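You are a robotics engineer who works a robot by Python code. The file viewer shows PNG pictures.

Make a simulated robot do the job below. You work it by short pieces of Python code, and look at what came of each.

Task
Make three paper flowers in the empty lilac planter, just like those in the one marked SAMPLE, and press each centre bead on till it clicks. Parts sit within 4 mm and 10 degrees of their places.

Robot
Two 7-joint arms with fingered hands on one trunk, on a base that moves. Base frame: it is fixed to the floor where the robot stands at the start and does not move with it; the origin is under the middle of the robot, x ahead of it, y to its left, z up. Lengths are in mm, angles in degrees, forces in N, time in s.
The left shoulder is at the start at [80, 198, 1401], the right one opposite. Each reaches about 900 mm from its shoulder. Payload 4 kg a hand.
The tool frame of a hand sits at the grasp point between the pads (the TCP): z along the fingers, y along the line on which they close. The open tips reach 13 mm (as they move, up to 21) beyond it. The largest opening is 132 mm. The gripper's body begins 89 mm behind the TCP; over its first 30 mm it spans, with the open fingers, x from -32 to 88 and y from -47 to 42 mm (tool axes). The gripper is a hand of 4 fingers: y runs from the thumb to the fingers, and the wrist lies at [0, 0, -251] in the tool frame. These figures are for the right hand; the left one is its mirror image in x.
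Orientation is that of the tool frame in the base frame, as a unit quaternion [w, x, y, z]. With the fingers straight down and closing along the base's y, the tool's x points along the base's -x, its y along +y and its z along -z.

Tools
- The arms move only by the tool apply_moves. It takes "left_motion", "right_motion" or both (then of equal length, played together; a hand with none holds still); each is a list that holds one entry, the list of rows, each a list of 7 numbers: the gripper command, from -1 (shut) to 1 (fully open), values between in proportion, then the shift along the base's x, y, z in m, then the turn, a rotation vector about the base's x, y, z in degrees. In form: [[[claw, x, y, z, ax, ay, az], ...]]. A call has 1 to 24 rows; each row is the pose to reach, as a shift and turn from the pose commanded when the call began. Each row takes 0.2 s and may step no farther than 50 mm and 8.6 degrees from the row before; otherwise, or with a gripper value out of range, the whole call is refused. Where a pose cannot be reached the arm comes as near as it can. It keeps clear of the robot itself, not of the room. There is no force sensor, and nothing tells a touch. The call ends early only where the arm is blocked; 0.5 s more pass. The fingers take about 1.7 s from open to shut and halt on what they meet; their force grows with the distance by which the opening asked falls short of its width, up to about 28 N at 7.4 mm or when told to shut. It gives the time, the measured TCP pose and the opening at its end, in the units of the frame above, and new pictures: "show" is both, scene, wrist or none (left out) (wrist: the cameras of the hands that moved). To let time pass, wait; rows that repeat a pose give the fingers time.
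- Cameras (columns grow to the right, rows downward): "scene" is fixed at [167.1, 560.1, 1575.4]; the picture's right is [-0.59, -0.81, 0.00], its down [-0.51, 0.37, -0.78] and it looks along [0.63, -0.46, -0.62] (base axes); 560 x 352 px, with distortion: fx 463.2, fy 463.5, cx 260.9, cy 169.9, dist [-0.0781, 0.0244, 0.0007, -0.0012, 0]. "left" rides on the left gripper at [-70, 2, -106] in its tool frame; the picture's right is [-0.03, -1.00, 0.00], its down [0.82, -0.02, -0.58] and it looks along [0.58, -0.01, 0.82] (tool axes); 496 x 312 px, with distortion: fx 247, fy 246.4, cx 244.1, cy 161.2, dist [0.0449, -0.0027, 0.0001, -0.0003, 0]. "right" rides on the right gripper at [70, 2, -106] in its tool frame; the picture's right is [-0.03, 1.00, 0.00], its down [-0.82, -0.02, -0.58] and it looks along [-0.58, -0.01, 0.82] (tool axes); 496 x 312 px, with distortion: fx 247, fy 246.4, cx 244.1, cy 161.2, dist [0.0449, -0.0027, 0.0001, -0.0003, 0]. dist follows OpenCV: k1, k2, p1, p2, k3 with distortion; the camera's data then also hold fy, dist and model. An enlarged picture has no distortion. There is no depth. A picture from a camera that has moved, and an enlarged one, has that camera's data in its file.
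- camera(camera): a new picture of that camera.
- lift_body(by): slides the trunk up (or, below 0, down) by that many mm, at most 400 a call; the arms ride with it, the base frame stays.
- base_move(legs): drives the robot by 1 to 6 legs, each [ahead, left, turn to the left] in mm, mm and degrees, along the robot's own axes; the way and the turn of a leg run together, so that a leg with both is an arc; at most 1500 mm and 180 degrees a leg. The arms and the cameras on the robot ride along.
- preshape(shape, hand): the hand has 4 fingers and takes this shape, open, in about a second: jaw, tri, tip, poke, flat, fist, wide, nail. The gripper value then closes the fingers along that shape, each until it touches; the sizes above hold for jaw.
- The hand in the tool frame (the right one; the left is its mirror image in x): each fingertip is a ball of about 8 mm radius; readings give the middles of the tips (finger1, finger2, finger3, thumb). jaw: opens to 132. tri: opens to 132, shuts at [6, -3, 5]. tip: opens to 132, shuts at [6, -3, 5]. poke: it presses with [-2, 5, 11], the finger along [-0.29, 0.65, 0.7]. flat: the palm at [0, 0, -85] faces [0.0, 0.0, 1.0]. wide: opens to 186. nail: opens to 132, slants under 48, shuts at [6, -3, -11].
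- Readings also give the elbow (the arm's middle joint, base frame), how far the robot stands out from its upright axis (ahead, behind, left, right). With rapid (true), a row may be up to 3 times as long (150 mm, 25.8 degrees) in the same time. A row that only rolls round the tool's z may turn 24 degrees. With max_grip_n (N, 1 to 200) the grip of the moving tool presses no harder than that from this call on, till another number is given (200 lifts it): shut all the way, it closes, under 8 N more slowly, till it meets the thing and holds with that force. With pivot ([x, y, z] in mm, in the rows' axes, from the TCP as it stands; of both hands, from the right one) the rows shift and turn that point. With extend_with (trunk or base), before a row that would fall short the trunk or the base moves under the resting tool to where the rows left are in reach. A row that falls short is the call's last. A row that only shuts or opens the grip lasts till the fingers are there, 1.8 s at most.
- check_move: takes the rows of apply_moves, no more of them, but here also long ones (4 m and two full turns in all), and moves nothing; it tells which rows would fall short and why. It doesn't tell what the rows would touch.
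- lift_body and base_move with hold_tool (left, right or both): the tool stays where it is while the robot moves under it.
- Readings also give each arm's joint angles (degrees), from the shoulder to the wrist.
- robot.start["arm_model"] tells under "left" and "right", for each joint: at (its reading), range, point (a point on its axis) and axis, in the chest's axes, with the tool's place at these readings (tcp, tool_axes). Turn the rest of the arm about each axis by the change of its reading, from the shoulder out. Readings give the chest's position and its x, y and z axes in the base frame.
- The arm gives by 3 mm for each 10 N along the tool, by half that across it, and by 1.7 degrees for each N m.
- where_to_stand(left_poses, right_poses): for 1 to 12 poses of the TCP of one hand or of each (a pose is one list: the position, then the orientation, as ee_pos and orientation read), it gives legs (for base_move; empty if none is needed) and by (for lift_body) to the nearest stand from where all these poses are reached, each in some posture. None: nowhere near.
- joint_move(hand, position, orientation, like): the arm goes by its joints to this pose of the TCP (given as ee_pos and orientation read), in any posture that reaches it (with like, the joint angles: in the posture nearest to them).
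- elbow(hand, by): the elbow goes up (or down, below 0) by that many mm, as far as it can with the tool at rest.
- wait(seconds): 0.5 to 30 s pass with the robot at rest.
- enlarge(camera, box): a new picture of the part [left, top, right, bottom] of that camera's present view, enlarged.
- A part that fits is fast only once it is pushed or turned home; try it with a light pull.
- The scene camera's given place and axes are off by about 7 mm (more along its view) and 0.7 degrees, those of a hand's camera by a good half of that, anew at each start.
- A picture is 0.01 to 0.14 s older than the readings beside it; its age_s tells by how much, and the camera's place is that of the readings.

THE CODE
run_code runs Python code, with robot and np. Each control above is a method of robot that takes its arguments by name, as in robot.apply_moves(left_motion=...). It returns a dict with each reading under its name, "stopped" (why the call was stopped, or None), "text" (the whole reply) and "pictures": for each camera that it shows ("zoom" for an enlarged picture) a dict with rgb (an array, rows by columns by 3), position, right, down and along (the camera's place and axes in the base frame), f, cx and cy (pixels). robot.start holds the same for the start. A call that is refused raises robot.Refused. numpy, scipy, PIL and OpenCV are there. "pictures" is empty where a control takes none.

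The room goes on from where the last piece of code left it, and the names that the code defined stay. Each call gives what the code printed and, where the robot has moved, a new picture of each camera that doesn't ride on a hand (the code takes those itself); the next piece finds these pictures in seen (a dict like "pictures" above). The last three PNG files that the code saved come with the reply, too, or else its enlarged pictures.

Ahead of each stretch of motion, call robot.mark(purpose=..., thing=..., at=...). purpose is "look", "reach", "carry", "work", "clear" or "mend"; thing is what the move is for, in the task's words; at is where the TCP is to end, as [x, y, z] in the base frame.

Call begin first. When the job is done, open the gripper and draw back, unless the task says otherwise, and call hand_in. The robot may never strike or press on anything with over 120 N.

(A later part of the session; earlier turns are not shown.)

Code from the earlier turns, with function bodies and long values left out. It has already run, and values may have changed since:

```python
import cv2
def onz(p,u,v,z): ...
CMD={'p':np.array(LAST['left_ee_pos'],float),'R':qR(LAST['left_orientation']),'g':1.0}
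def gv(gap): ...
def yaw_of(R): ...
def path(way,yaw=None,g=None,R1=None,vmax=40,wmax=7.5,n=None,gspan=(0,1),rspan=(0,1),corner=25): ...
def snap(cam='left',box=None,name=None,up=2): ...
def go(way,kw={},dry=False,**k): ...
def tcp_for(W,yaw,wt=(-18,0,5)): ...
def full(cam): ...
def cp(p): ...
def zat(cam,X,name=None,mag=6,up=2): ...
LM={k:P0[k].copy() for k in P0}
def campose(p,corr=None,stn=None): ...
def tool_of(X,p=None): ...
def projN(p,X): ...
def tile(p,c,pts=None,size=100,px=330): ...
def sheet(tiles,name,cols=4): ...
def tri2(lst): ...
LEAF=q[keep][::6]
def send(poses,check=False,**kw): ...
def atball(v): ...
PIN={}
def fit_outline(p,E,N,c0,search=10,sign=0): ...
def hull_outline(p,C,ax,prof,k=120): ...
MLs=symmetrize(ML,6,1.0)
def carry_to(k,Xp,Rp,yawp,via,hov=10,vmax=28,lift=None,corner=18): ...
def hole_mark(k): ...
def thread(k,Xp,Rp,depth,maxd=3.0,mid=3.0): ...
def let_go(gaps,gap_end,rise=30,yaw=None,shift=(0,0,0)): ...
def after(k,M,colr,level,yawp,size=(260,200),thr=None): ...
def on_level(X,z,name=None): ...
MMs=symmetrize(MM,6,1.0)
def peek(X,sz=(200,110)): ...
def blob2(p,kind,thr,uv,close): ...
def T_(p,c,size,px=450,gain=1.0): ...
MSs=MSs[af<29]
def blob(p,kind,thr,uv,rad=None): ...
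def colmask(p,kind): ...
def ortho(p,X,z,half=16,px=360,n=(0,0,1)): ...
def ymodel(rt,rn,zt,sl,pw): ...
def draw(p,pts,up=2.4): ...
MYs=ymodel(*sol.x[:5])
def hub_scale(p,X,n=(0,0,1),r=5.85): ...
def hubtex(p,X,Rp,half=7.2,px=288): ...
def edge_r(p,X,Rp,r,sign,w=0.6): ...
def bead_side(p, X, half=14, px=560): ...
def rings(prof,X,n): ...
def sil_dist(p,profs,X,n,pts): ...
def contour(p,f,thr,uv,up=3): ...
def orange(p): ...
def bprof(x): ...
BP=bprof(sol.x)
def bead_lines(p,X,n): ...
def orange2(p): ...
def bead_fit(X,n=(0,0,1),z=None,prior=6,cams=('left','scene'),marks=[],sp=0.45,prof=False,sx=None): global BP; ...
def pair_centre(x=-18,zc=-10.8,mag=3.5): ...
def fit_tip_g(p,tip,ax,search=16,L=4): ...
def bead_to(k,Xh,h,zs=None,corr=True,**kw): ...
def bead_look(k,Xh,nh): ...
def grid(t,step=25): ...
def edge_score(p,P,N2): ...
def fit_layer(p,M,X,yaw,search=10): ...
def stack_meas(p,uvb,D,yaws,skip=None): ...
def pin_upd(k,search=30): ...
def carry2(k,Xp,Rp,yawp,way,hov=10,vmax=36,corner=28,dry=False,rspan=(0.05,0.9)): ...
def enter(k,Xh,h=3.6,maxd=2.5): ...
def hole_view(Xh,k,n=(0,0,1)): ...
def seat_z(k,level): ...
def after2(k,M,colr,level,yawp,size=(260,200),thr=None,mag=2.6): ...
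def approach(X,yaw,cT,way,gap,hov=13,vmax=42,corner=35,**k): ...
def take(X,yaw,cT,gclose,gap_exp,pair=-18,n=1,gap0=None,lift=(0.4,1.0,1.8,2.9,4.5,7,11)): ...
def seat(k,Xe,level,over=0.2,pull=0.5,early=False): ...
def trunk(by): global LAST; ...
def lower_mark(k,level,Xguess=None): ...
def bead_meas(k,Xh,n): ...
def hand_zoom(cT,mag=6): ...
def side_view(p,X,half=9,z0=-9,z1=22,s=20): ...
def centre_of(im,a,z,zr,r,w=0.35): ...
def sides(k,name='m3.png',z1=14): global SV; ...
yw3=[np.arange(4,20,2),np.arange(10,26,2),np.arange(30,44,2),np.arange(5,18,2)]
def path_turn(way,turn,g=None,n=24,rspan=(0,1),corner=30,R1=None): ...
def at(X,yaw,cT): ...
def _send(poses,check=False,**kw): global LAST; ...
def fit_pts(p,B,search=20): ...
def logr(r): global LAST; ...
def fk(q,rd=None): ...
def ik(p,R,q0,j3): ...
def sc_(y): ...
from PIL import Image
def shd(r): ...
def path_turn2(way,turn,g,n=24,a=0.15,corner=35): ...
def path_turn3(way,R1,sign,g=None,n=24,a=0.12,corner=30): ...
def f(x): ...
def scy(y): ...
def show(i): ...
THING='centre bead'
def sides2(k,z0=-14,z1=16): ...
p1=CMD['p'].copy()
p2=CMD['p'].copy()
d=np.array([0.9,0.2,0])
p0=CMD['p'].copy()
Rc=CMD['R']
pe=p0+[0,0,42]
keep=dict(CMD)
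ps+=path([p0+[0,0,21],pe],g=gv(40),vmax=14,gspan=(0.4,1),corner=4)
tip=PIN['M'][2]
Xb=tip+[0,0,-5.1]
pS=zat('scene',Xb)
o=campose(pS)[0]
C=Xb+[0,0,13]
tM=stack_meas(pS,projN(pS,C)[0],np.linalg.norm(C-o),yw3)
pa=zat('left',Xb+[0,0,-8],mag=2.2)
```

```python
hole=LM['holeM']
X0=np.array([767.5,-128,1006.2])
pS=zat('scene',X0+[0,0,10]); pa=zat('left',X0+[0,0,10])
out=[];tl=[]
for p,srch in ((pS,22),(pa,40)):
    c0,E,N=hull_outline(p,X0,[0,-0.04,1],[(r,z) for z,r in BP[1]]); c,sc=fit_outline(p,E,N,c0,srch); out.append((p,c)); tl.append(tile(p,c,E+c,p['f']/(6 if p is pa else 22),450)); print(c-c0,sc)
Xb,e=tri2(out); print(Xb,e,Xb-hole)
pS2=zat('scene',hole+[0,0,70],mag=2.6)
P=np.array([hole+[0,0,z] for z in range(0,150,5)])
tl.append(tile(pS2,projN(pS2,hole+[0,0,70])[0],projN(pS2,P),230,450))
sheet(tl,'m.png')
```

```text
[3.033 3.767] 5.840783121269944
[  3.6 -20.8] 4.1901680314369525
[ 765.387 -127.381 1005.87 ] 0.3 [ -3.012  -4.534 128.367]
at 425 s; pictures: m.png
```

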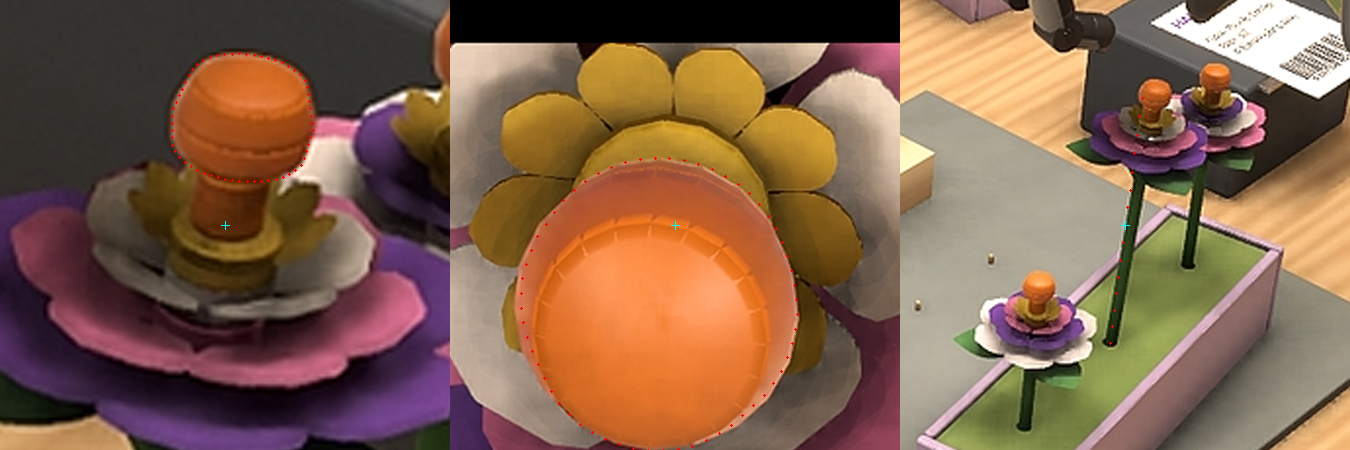

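```python
THING='tall flower'
lean=(Xb-hole)[:2]; yawc=np.degrees(np.arctan2(-lean[0],lean[1]))%360; print(yawc)
Xhead=Xb+np.r_[lean/143*13,0]
T=tcp_for(Xhead,yawc,(-18,0,3.0))+[0,0,0]; T[2]=Xb[2]+3.0; print(T)
robot.mark(purpose='mend',thing=THING,at=[float(a) for a in T])
go([T+[0,0,24],T],yaw=yawc,g=gv(21.5),vmax=12,corner=6,rspan=(0,0.6),gspan=(0,0.55))
def bead2(X0,n=(0,0,1),ss=14,sa=35):
    pS=zat('scene',X0+[0,0,10]); pa=zat('left',X0+[0,0,10]); out=[];tl=[]
    for p,srch in ((pS,ss),(pa,sa)):
        c0,E,N=hull_outline(p,X0,n,[(r,z) for z,r in BP[1]])
        m=np.ones(len(E),bool)
        c,sc=fit_outline(p,E[m],N[m],c0,srch); out.append((p,c)); tl.append(tile(p,c,E+c,p['f']/(4.5 if p is pa else 18),500)); print(c-c0,'%.1f'%sc)
    X,e=tri2(out); print('bead',X,e,'from hole',X-hole,'tool',tool_of(X)); sheet(tl,'m.png'); return X
Xb2=bead2(Xb,np.r_[lean/143,1])
```

```text
146.4023510100595
[ 780.106 -137.753 1008.87 ]
t 426.9 cmd [ 780.106 -137.753 1008.87 ] yaw 146.4 err [ 0.194 -0.447  0.33 ] rot [0.176 0.186 0.133] gap 21.7 stopped None
   tips [[-18.5, 18.6, -9.8], [17.7, 18.0, -10.8], [18.2, -18.7, -11.8], [-18.2, -18.9, -10.8]] q [14.3, -32.7, 74.8, 67.8, 124.3, 142.2, 23.0] chest [277.1, -119.8, 1432.0]
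[ 0.1 -0.2] 5.2
[-4.667 10.9  ] 4.4
bead [ 766.309 -128.44  1005.098] 0.05 from hole [ -2.089  -5.593 127.594] tool [-17.09   -0.552   3.985]
at 427 s; pictures: scene, m.png
```

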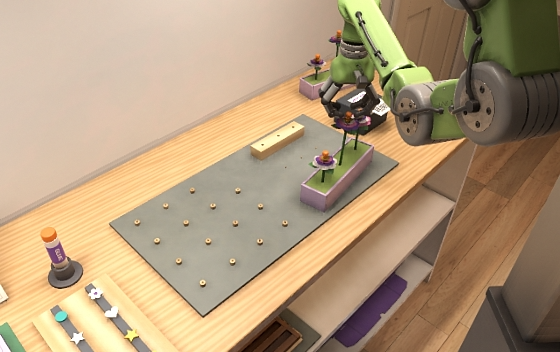

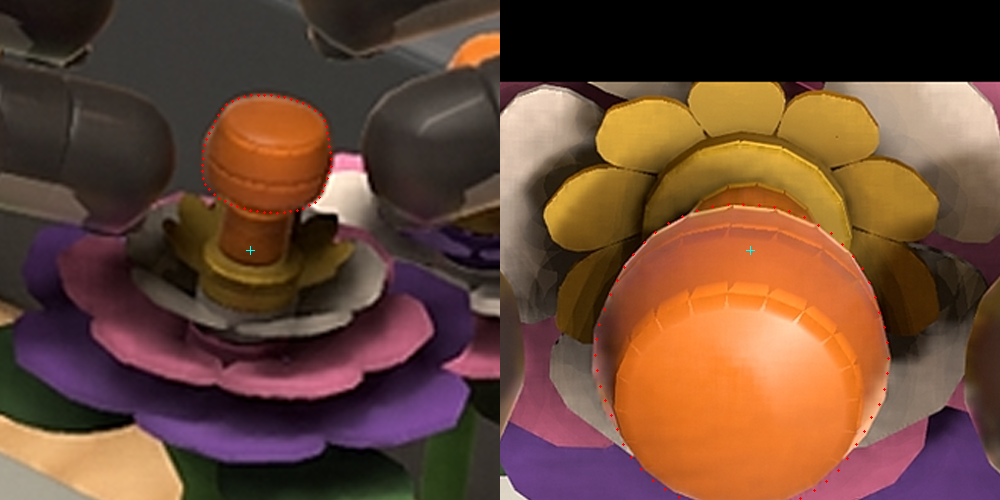

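```python
p0=CMD['p'].copy(); Rc=CMD['R']; d=np.array([3.1,5.6,0])
robot.mark(purpose='mend',thing=THING,at=[float(a) for a in p0+d])
ps=[(p0,Rc,gv(16.5))]+[(p0+d*f,Rc,gv(16.5)) for f in (0.1,0.25,0.42,0.6,0.76,0.9,1.0)]
send(ps,max_grip_n=1)
Xb3=bead2(np.array([768.3,-123,1005.7]))
```

```text
t 429.2 cmd [ 783.206 -132.153 1008.87 ] yaw 146.4 err [-0.506 -0.747 -0.77 ] rot [0.033 0.11  0.133] gap 17.3 stopped None
   tips [[-17.7, 16.2, -10.7], [18.2, 16.4, -10.9], [17.5, -15.3, -11.1], [-17.8, -16.1, -10.6]] q [15.3, -32.5, 74.8, 67.4, 124.5, 142.0, 22.1] chest [277.2, -119.8, 1432.0]
[ 0.8 -1.2] 5.0
[-14.767   5.433] 4.4
bead [ 768.464 -124.129 1005.577] 0.79 from hole [  0.065  -1.282 128.073] tool [-17.027   0.405   2.564]
at 429 s; pictures: scene, m.png
```

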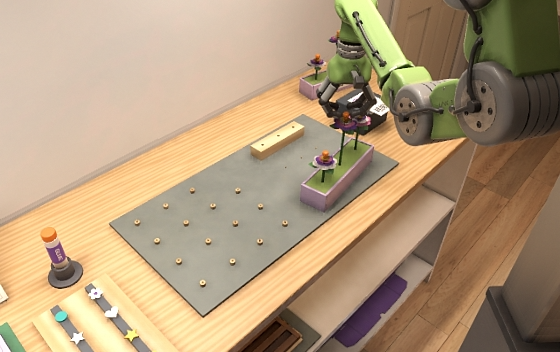

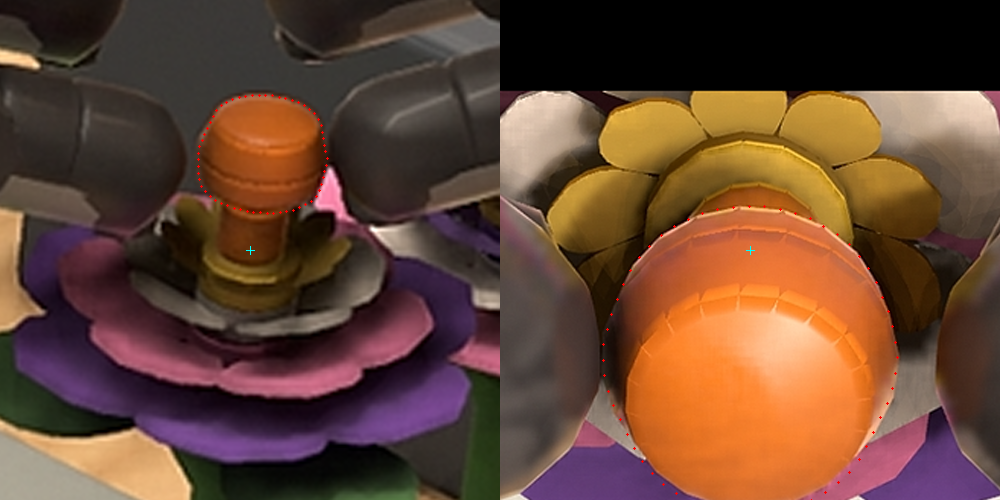

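```python
p0=CMD['p'].copy(); Rc=CMD['R']; d=np.array([0.55,0.95,0])
robot.mark(purpose='mend',thing=THING,at=[float(a) for a in p0+d])
ps=[(p0+d*f,Rc,gv(16.5)) for f in (0.4,0.8,1.0)]+[(p0+d,Rc,gv(g)) for g in (20,25,30)]
send(ps)
Xb4=bead2(np.array([768.3,-122.6,1005.7]),ss=40,sa=60)
```

```text
t 430.9 cmd [ 783.756 -131.203 1008.87 ] yaw 146.4 err [ 0.044 -0.197  0.33 ] rot [0.033 0.11  0.133] gap 27.5 stopped None
   tips [[-18.4, 23.7, -10.4], [18.0, 21.9, -9.7], [17.8, -23.3, -11.4], [-17.8, -23.0, -11.1]] q [15.4, -32.7, 74.9, 67.6, 124.4, 142.1, 22.0] chest [277.2, -119.8, 1432.0]
[ 0.633 -1.433] 5.1
[-7.3 17.3] 4.2
bead [ 769.49  -124.127 1005.169] 0.09 from hole [  1.091  -1.281 127.665] tool [-16.028   0.855   3.789]
at 431 s; pictures: scene, m.png
```

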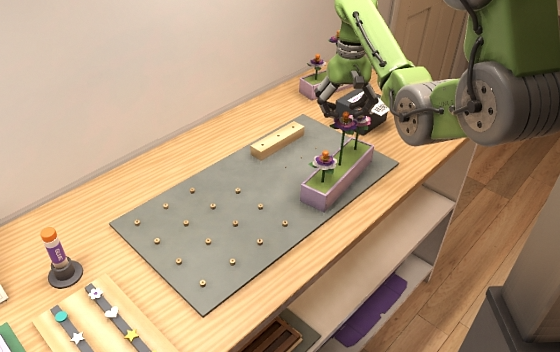

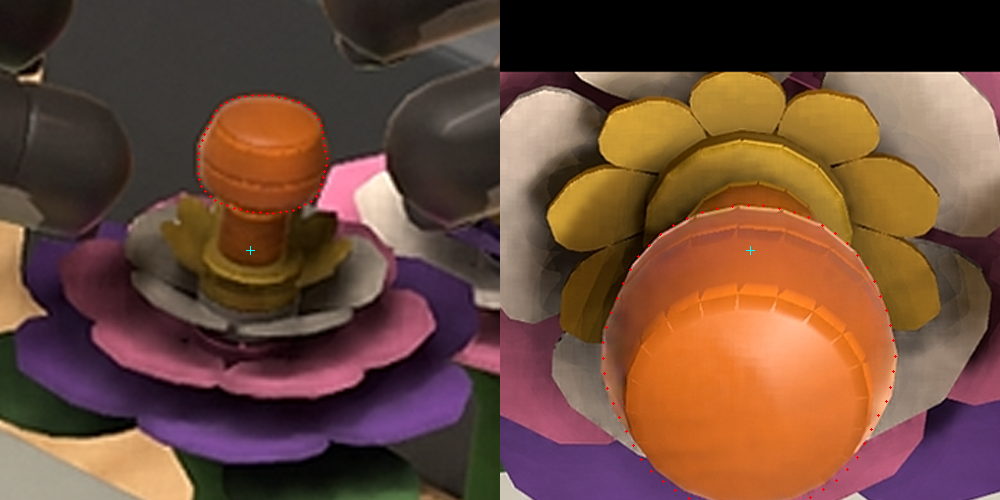

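```python
p0=CMD['p'].copy(); pe=np.array([835,60,1055.])
way=[p0+[0,0,38],(845,-75,1052),pe]
kw=dict(yaw=75,g=1.0,vmax=30,corner=14,rspan=(0.25,1),gspan=(0.3,1),n=16)
ps=path(way,**kw)
for p,R_,g in ps: print(p.round(0),'%.0f'%yaw_of(R_),round((g+1)*66))
print(send(ps,check=True)['text'].split('\n')[0])
```

```text
[ 784. -131. 1012.] 146 30
[ 784. -131. 1020.] 146 30
[ 784. -131. 1033.] 146 30
[ 788. -127. 1046.] 146 30
[ 803. -114. 1048.] 145 32
[ 819.  -99. 1050.] 141 41
[ 834.  -85. 1051.] 135 50
[ 844.  -68. 1052.] 127 59
[ 843.  -47. 1053.] 119 68
[ 841.  -25. 1053.] 111 77
[ 840.   -4. 1054.] 103 86
[ 838.   17. 1054.] 95 96
[ 837.   36. 1054.] 87 105
[ 836.   49. 1055.] 80 114
[ 835.   57. 1055.] 76 123
[ 835.   60. 1055.] 75 132
every row is in reach
at 431 s; pictures: scene
```

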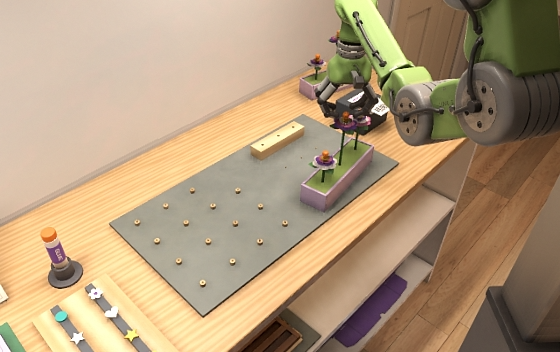

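```python
THING='paper flowers'
robot.mark(purpose='clear',thing=THING,at=[float(a) for a in pe])
send(ps)
robot.wait(seconds=3)
pS=zat('scene',np.array([768,-122,940.]),mag=2.6)
pa=zat('left',np.array([768,-122,960.]),mag=1.5)
f=full('scene'); s=snap('scene',[285,15,385,105])
sheet([tile(pS,projN(pS,np.array([768,-122,940.]))[0],None,330,700),tile(s,np.array(s['rgb'].shape[1::-1])/2,None,min(s['rgb'].shape[:2]),700)],'m.png')
Image.fromarray(cv2.resize(pa['rgb'],None,fx=2,fy=2,interpolation=cv2.INTER_CUBIC)).save('h.png')
```

```text
t 435.0 cmd [ 835.   60. 1055.] yaw 75.0 err [1.1 0.2 0.7] rot [-0.139  0.182 -0.275] gap 132.1 stopped None
   tips [[-17.7, 74.1, 6.9], [18.2, 75.6, 4.4], [17.6, -74.6, 5.3], [-18.3, -74.9, 7.1]] q [46.5, -28.4, 90.0, 49.4, 122.6, 144.6, -82.9] chest [278.3, -119.6, 1427.8]
at 438 s; pictures: scene, m.png, h.png
```

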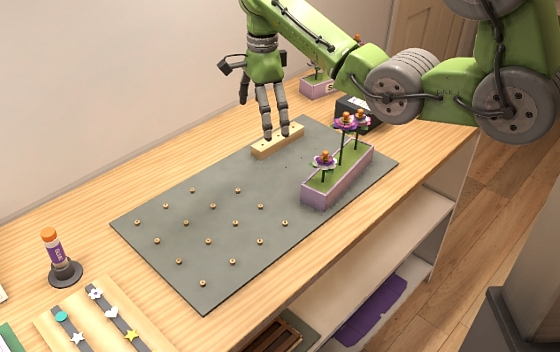

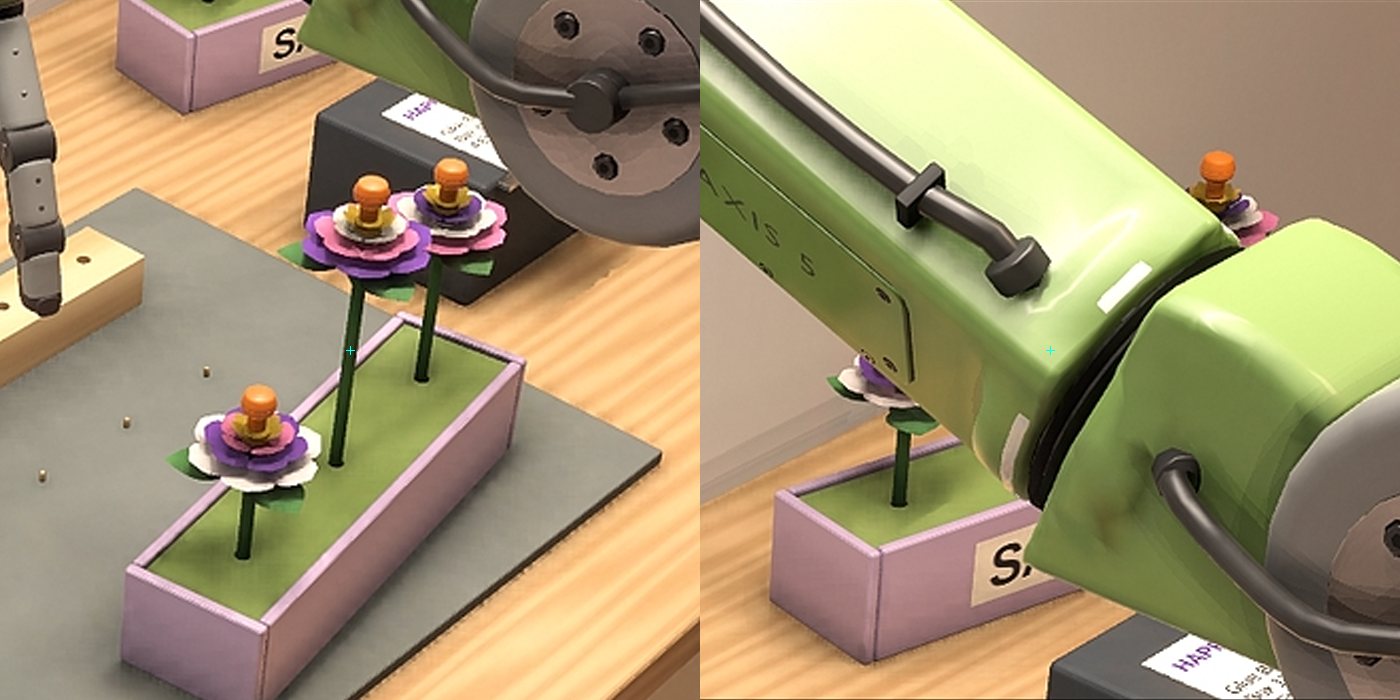

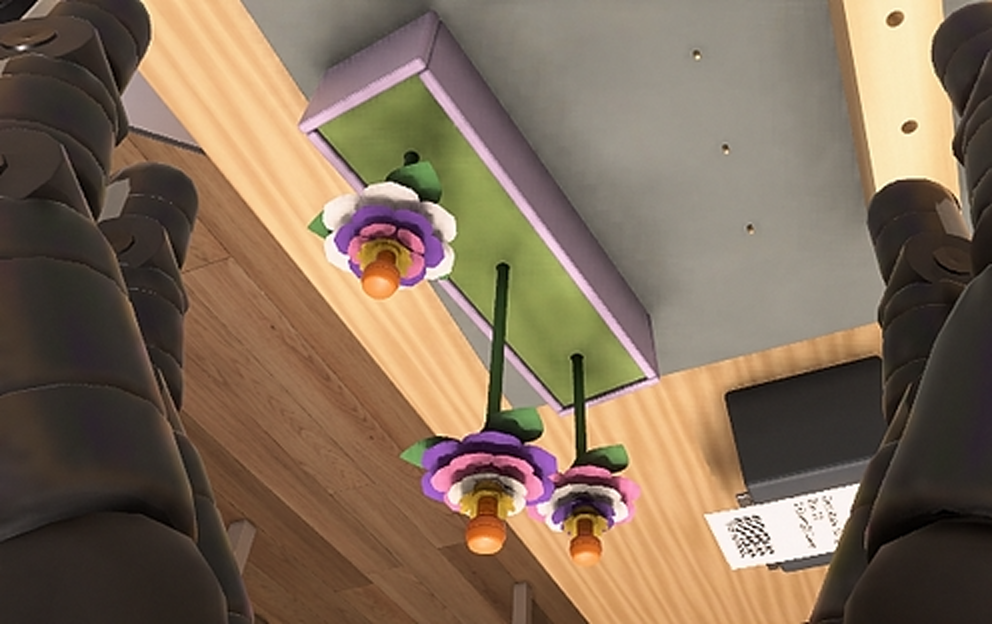

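```python
tls=[];tl2=[]
for k in 'LMR':
    hole=LM['hole'+k]; X0=np.array([hole[0],hole[1],seat_z(k,5)+0.7])
    pS=zat('scene',X0); pa=zat('left',X0); out=[]
    for p,srch in ((pS,14),(pa,22)):
        c0,E,N=hull_outline(p,X0,[0,0,1],[(r,z) for z,r in BP[1]]); c,sc=fit_outline(p,E,N,c0,srch); out.append((p,c))
    Xs=onz(cp(pS),*out[0][1],X0[2]); Xa=onz(cp(pa),*out[1][1],X0[2]); Xt,e=tri2(out)
    print(k,'scene',(Xs-X0).round(1),'hand',(Xa-X0).round(1),'stereo',(Xt-X0).round(1),e)
    o=campose(pS)[0]; C=Xs+[0,0,13]
    yw=[np.arange(0,22,2),np.arange(4,30,2),np.arange(24,50,2),np.arange(-1,25,2)]
    tls.append(cv2.resize(stack_meas(pS,projN(pS,C)[0],np.linalg.norm(C-o),yw),(500,500)))
    tl2.append(tile(pa,projN(pa,Xa-[0,0,8])[0],None,pa['f']/np.linalg.norm(Xa-campose(pa)[0])*85,500)[::-1,::-1])
Image.fromarray(np.vstack([np.hstack(tls),np.hstack(tl2)])).save('m.png')
import glob,os; print(sorted(glob.glob('*.png'))[:80])
```

```text
L scene [-0.1 -0.5  0. ] hand [0.2 0.6 0. ] stereo [-0.1 -0.2 -0.3] 0.89
[745.973 -46.539 945.758] [(np.float64(-0.74), np.float64(3.9), 12), (np.float64(-4.92), np.float64(5.8), 16), (np.float64(-8.97), np.float64(5.2), 34), (np.float64(-14.78), np.float64(5.9), 9)]
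M scene [ 0.3 -0.7  0. ] hand [0.7 0.7 0. ] stereo [ 0.4 -0.7 -0.4] 0.74
[ 768.726 -123.596 1005.754] [(np.float64(0.1), np.float64(4.4), 8), (np.float64(-4.54), np.float64(6.2), 16), (np.float64(-9.42), np.float64(6.4), 36), (np.float64(-14.19), np.float64(5.9), 11)]
R scene [0.5 0.8 0. ] hand [0.7 2.3 0. ] stereo [ 0.5  0.9 -0.4] 0.73
[ 791.205 -198.719  976.001] [(np.float64(-0.0), np.float64(5.0), 10), (np.float64(-4.5), np.float64(5.0), 4), (np.float64(-9.25), np.float64(5.5), 36), (np.float64(-14.03), np.float64(5.9), 11)]
['a.png', 'b.png', 'h.png', 'l1.png', 'left.png', 'm.png', 'm2.png', 'm3.png', 'right.png', 'scene.png', 'z0.png', 'z1.png', 'z2.png']
at 438 s; pictures: m.png
```

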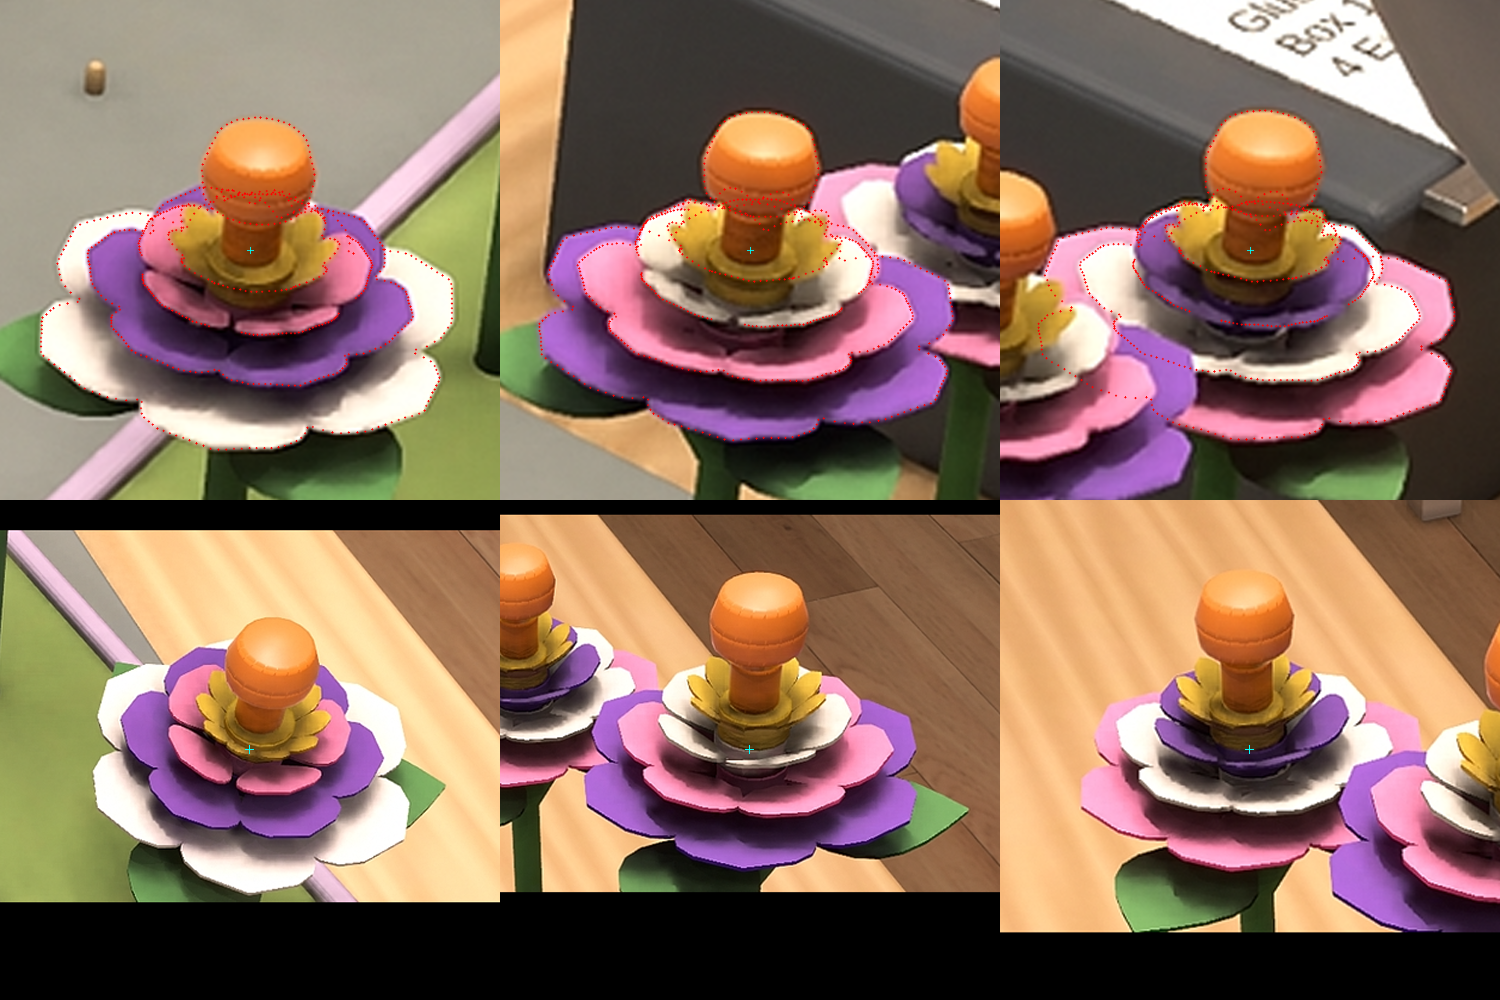

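```python
tl=[]
for k in 'LMR':
    hole=LM['hole'+k]; X0=np.array([hole[0],hole[1],seat_z(k,5)+0.7]); pa=zat('left',X0-[0,0,8],mag=4.5); pts=[];res=[]
    for M,lev,y0,per in ((MYs,5,10.2,36),(MSs,4,16.4,72),(MMs,3,36.3,60),(MLs,2,11.2,60),(LEAF,1,46.2,120)):
        X=np.array([hole[0],hole[1],seat_z(k,lev)])
        try:
            best=max((fit_layer(pa,M,X,y,12)+(y,) for y in np.arange(y0-16,y0+17,2)),key=lambda r:r[1]); res.append((round(best[3]-y0),round(best[1],1))); pts.append(best[2])
        except Exception as ex: res.append(str(ex)[:30])
    print(k,res)
    tl.append(np.ascontiguousarray(tile(pa,projN(pa,X0-[0,0,8])[0],np.vstack(pts[:4]),pa['f']/np.linalg.norm(X0-campose(pa)[0])*75,540)[::-1,::-1]))
sheet(tl,'m.png')
```

```text
L [(0, np.float64(4.5)), (0, np.float64(5.3)), (-2, np.float64(5.9)), (-2, np.float64(5.7)), (2, np.float64(3.6))]
M [(-4, np.float64(4.1)), (0, np.float64(4.8)), (0, np.float64(5.9)), (0, np.float64(5.3)), (0, np.float64(5.0))]
R [(0, np.float64(4.5)), (2, np.float64(5.3)), (0, np.float64(5.6)), (0, np.float64(4.1)), (0, np.float64(4.4))]
at 438 s; pictures: m.png
```

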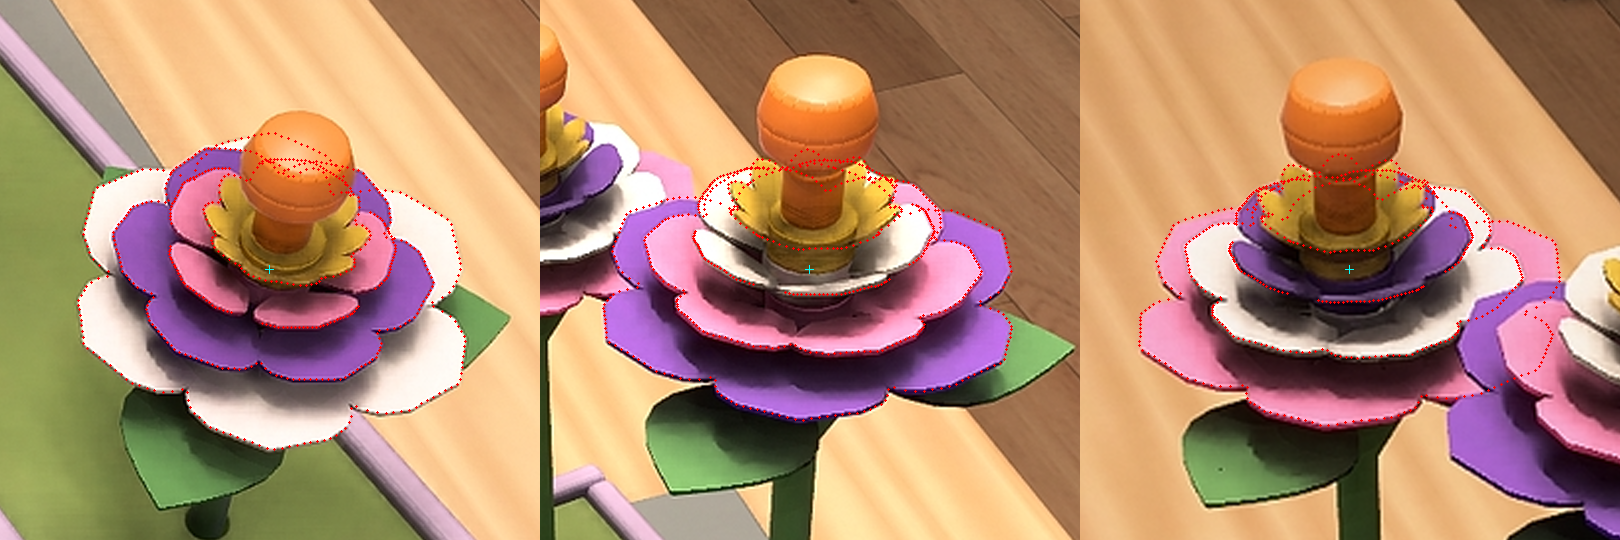

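Request:
hand_in()

```text
Handed in.
```

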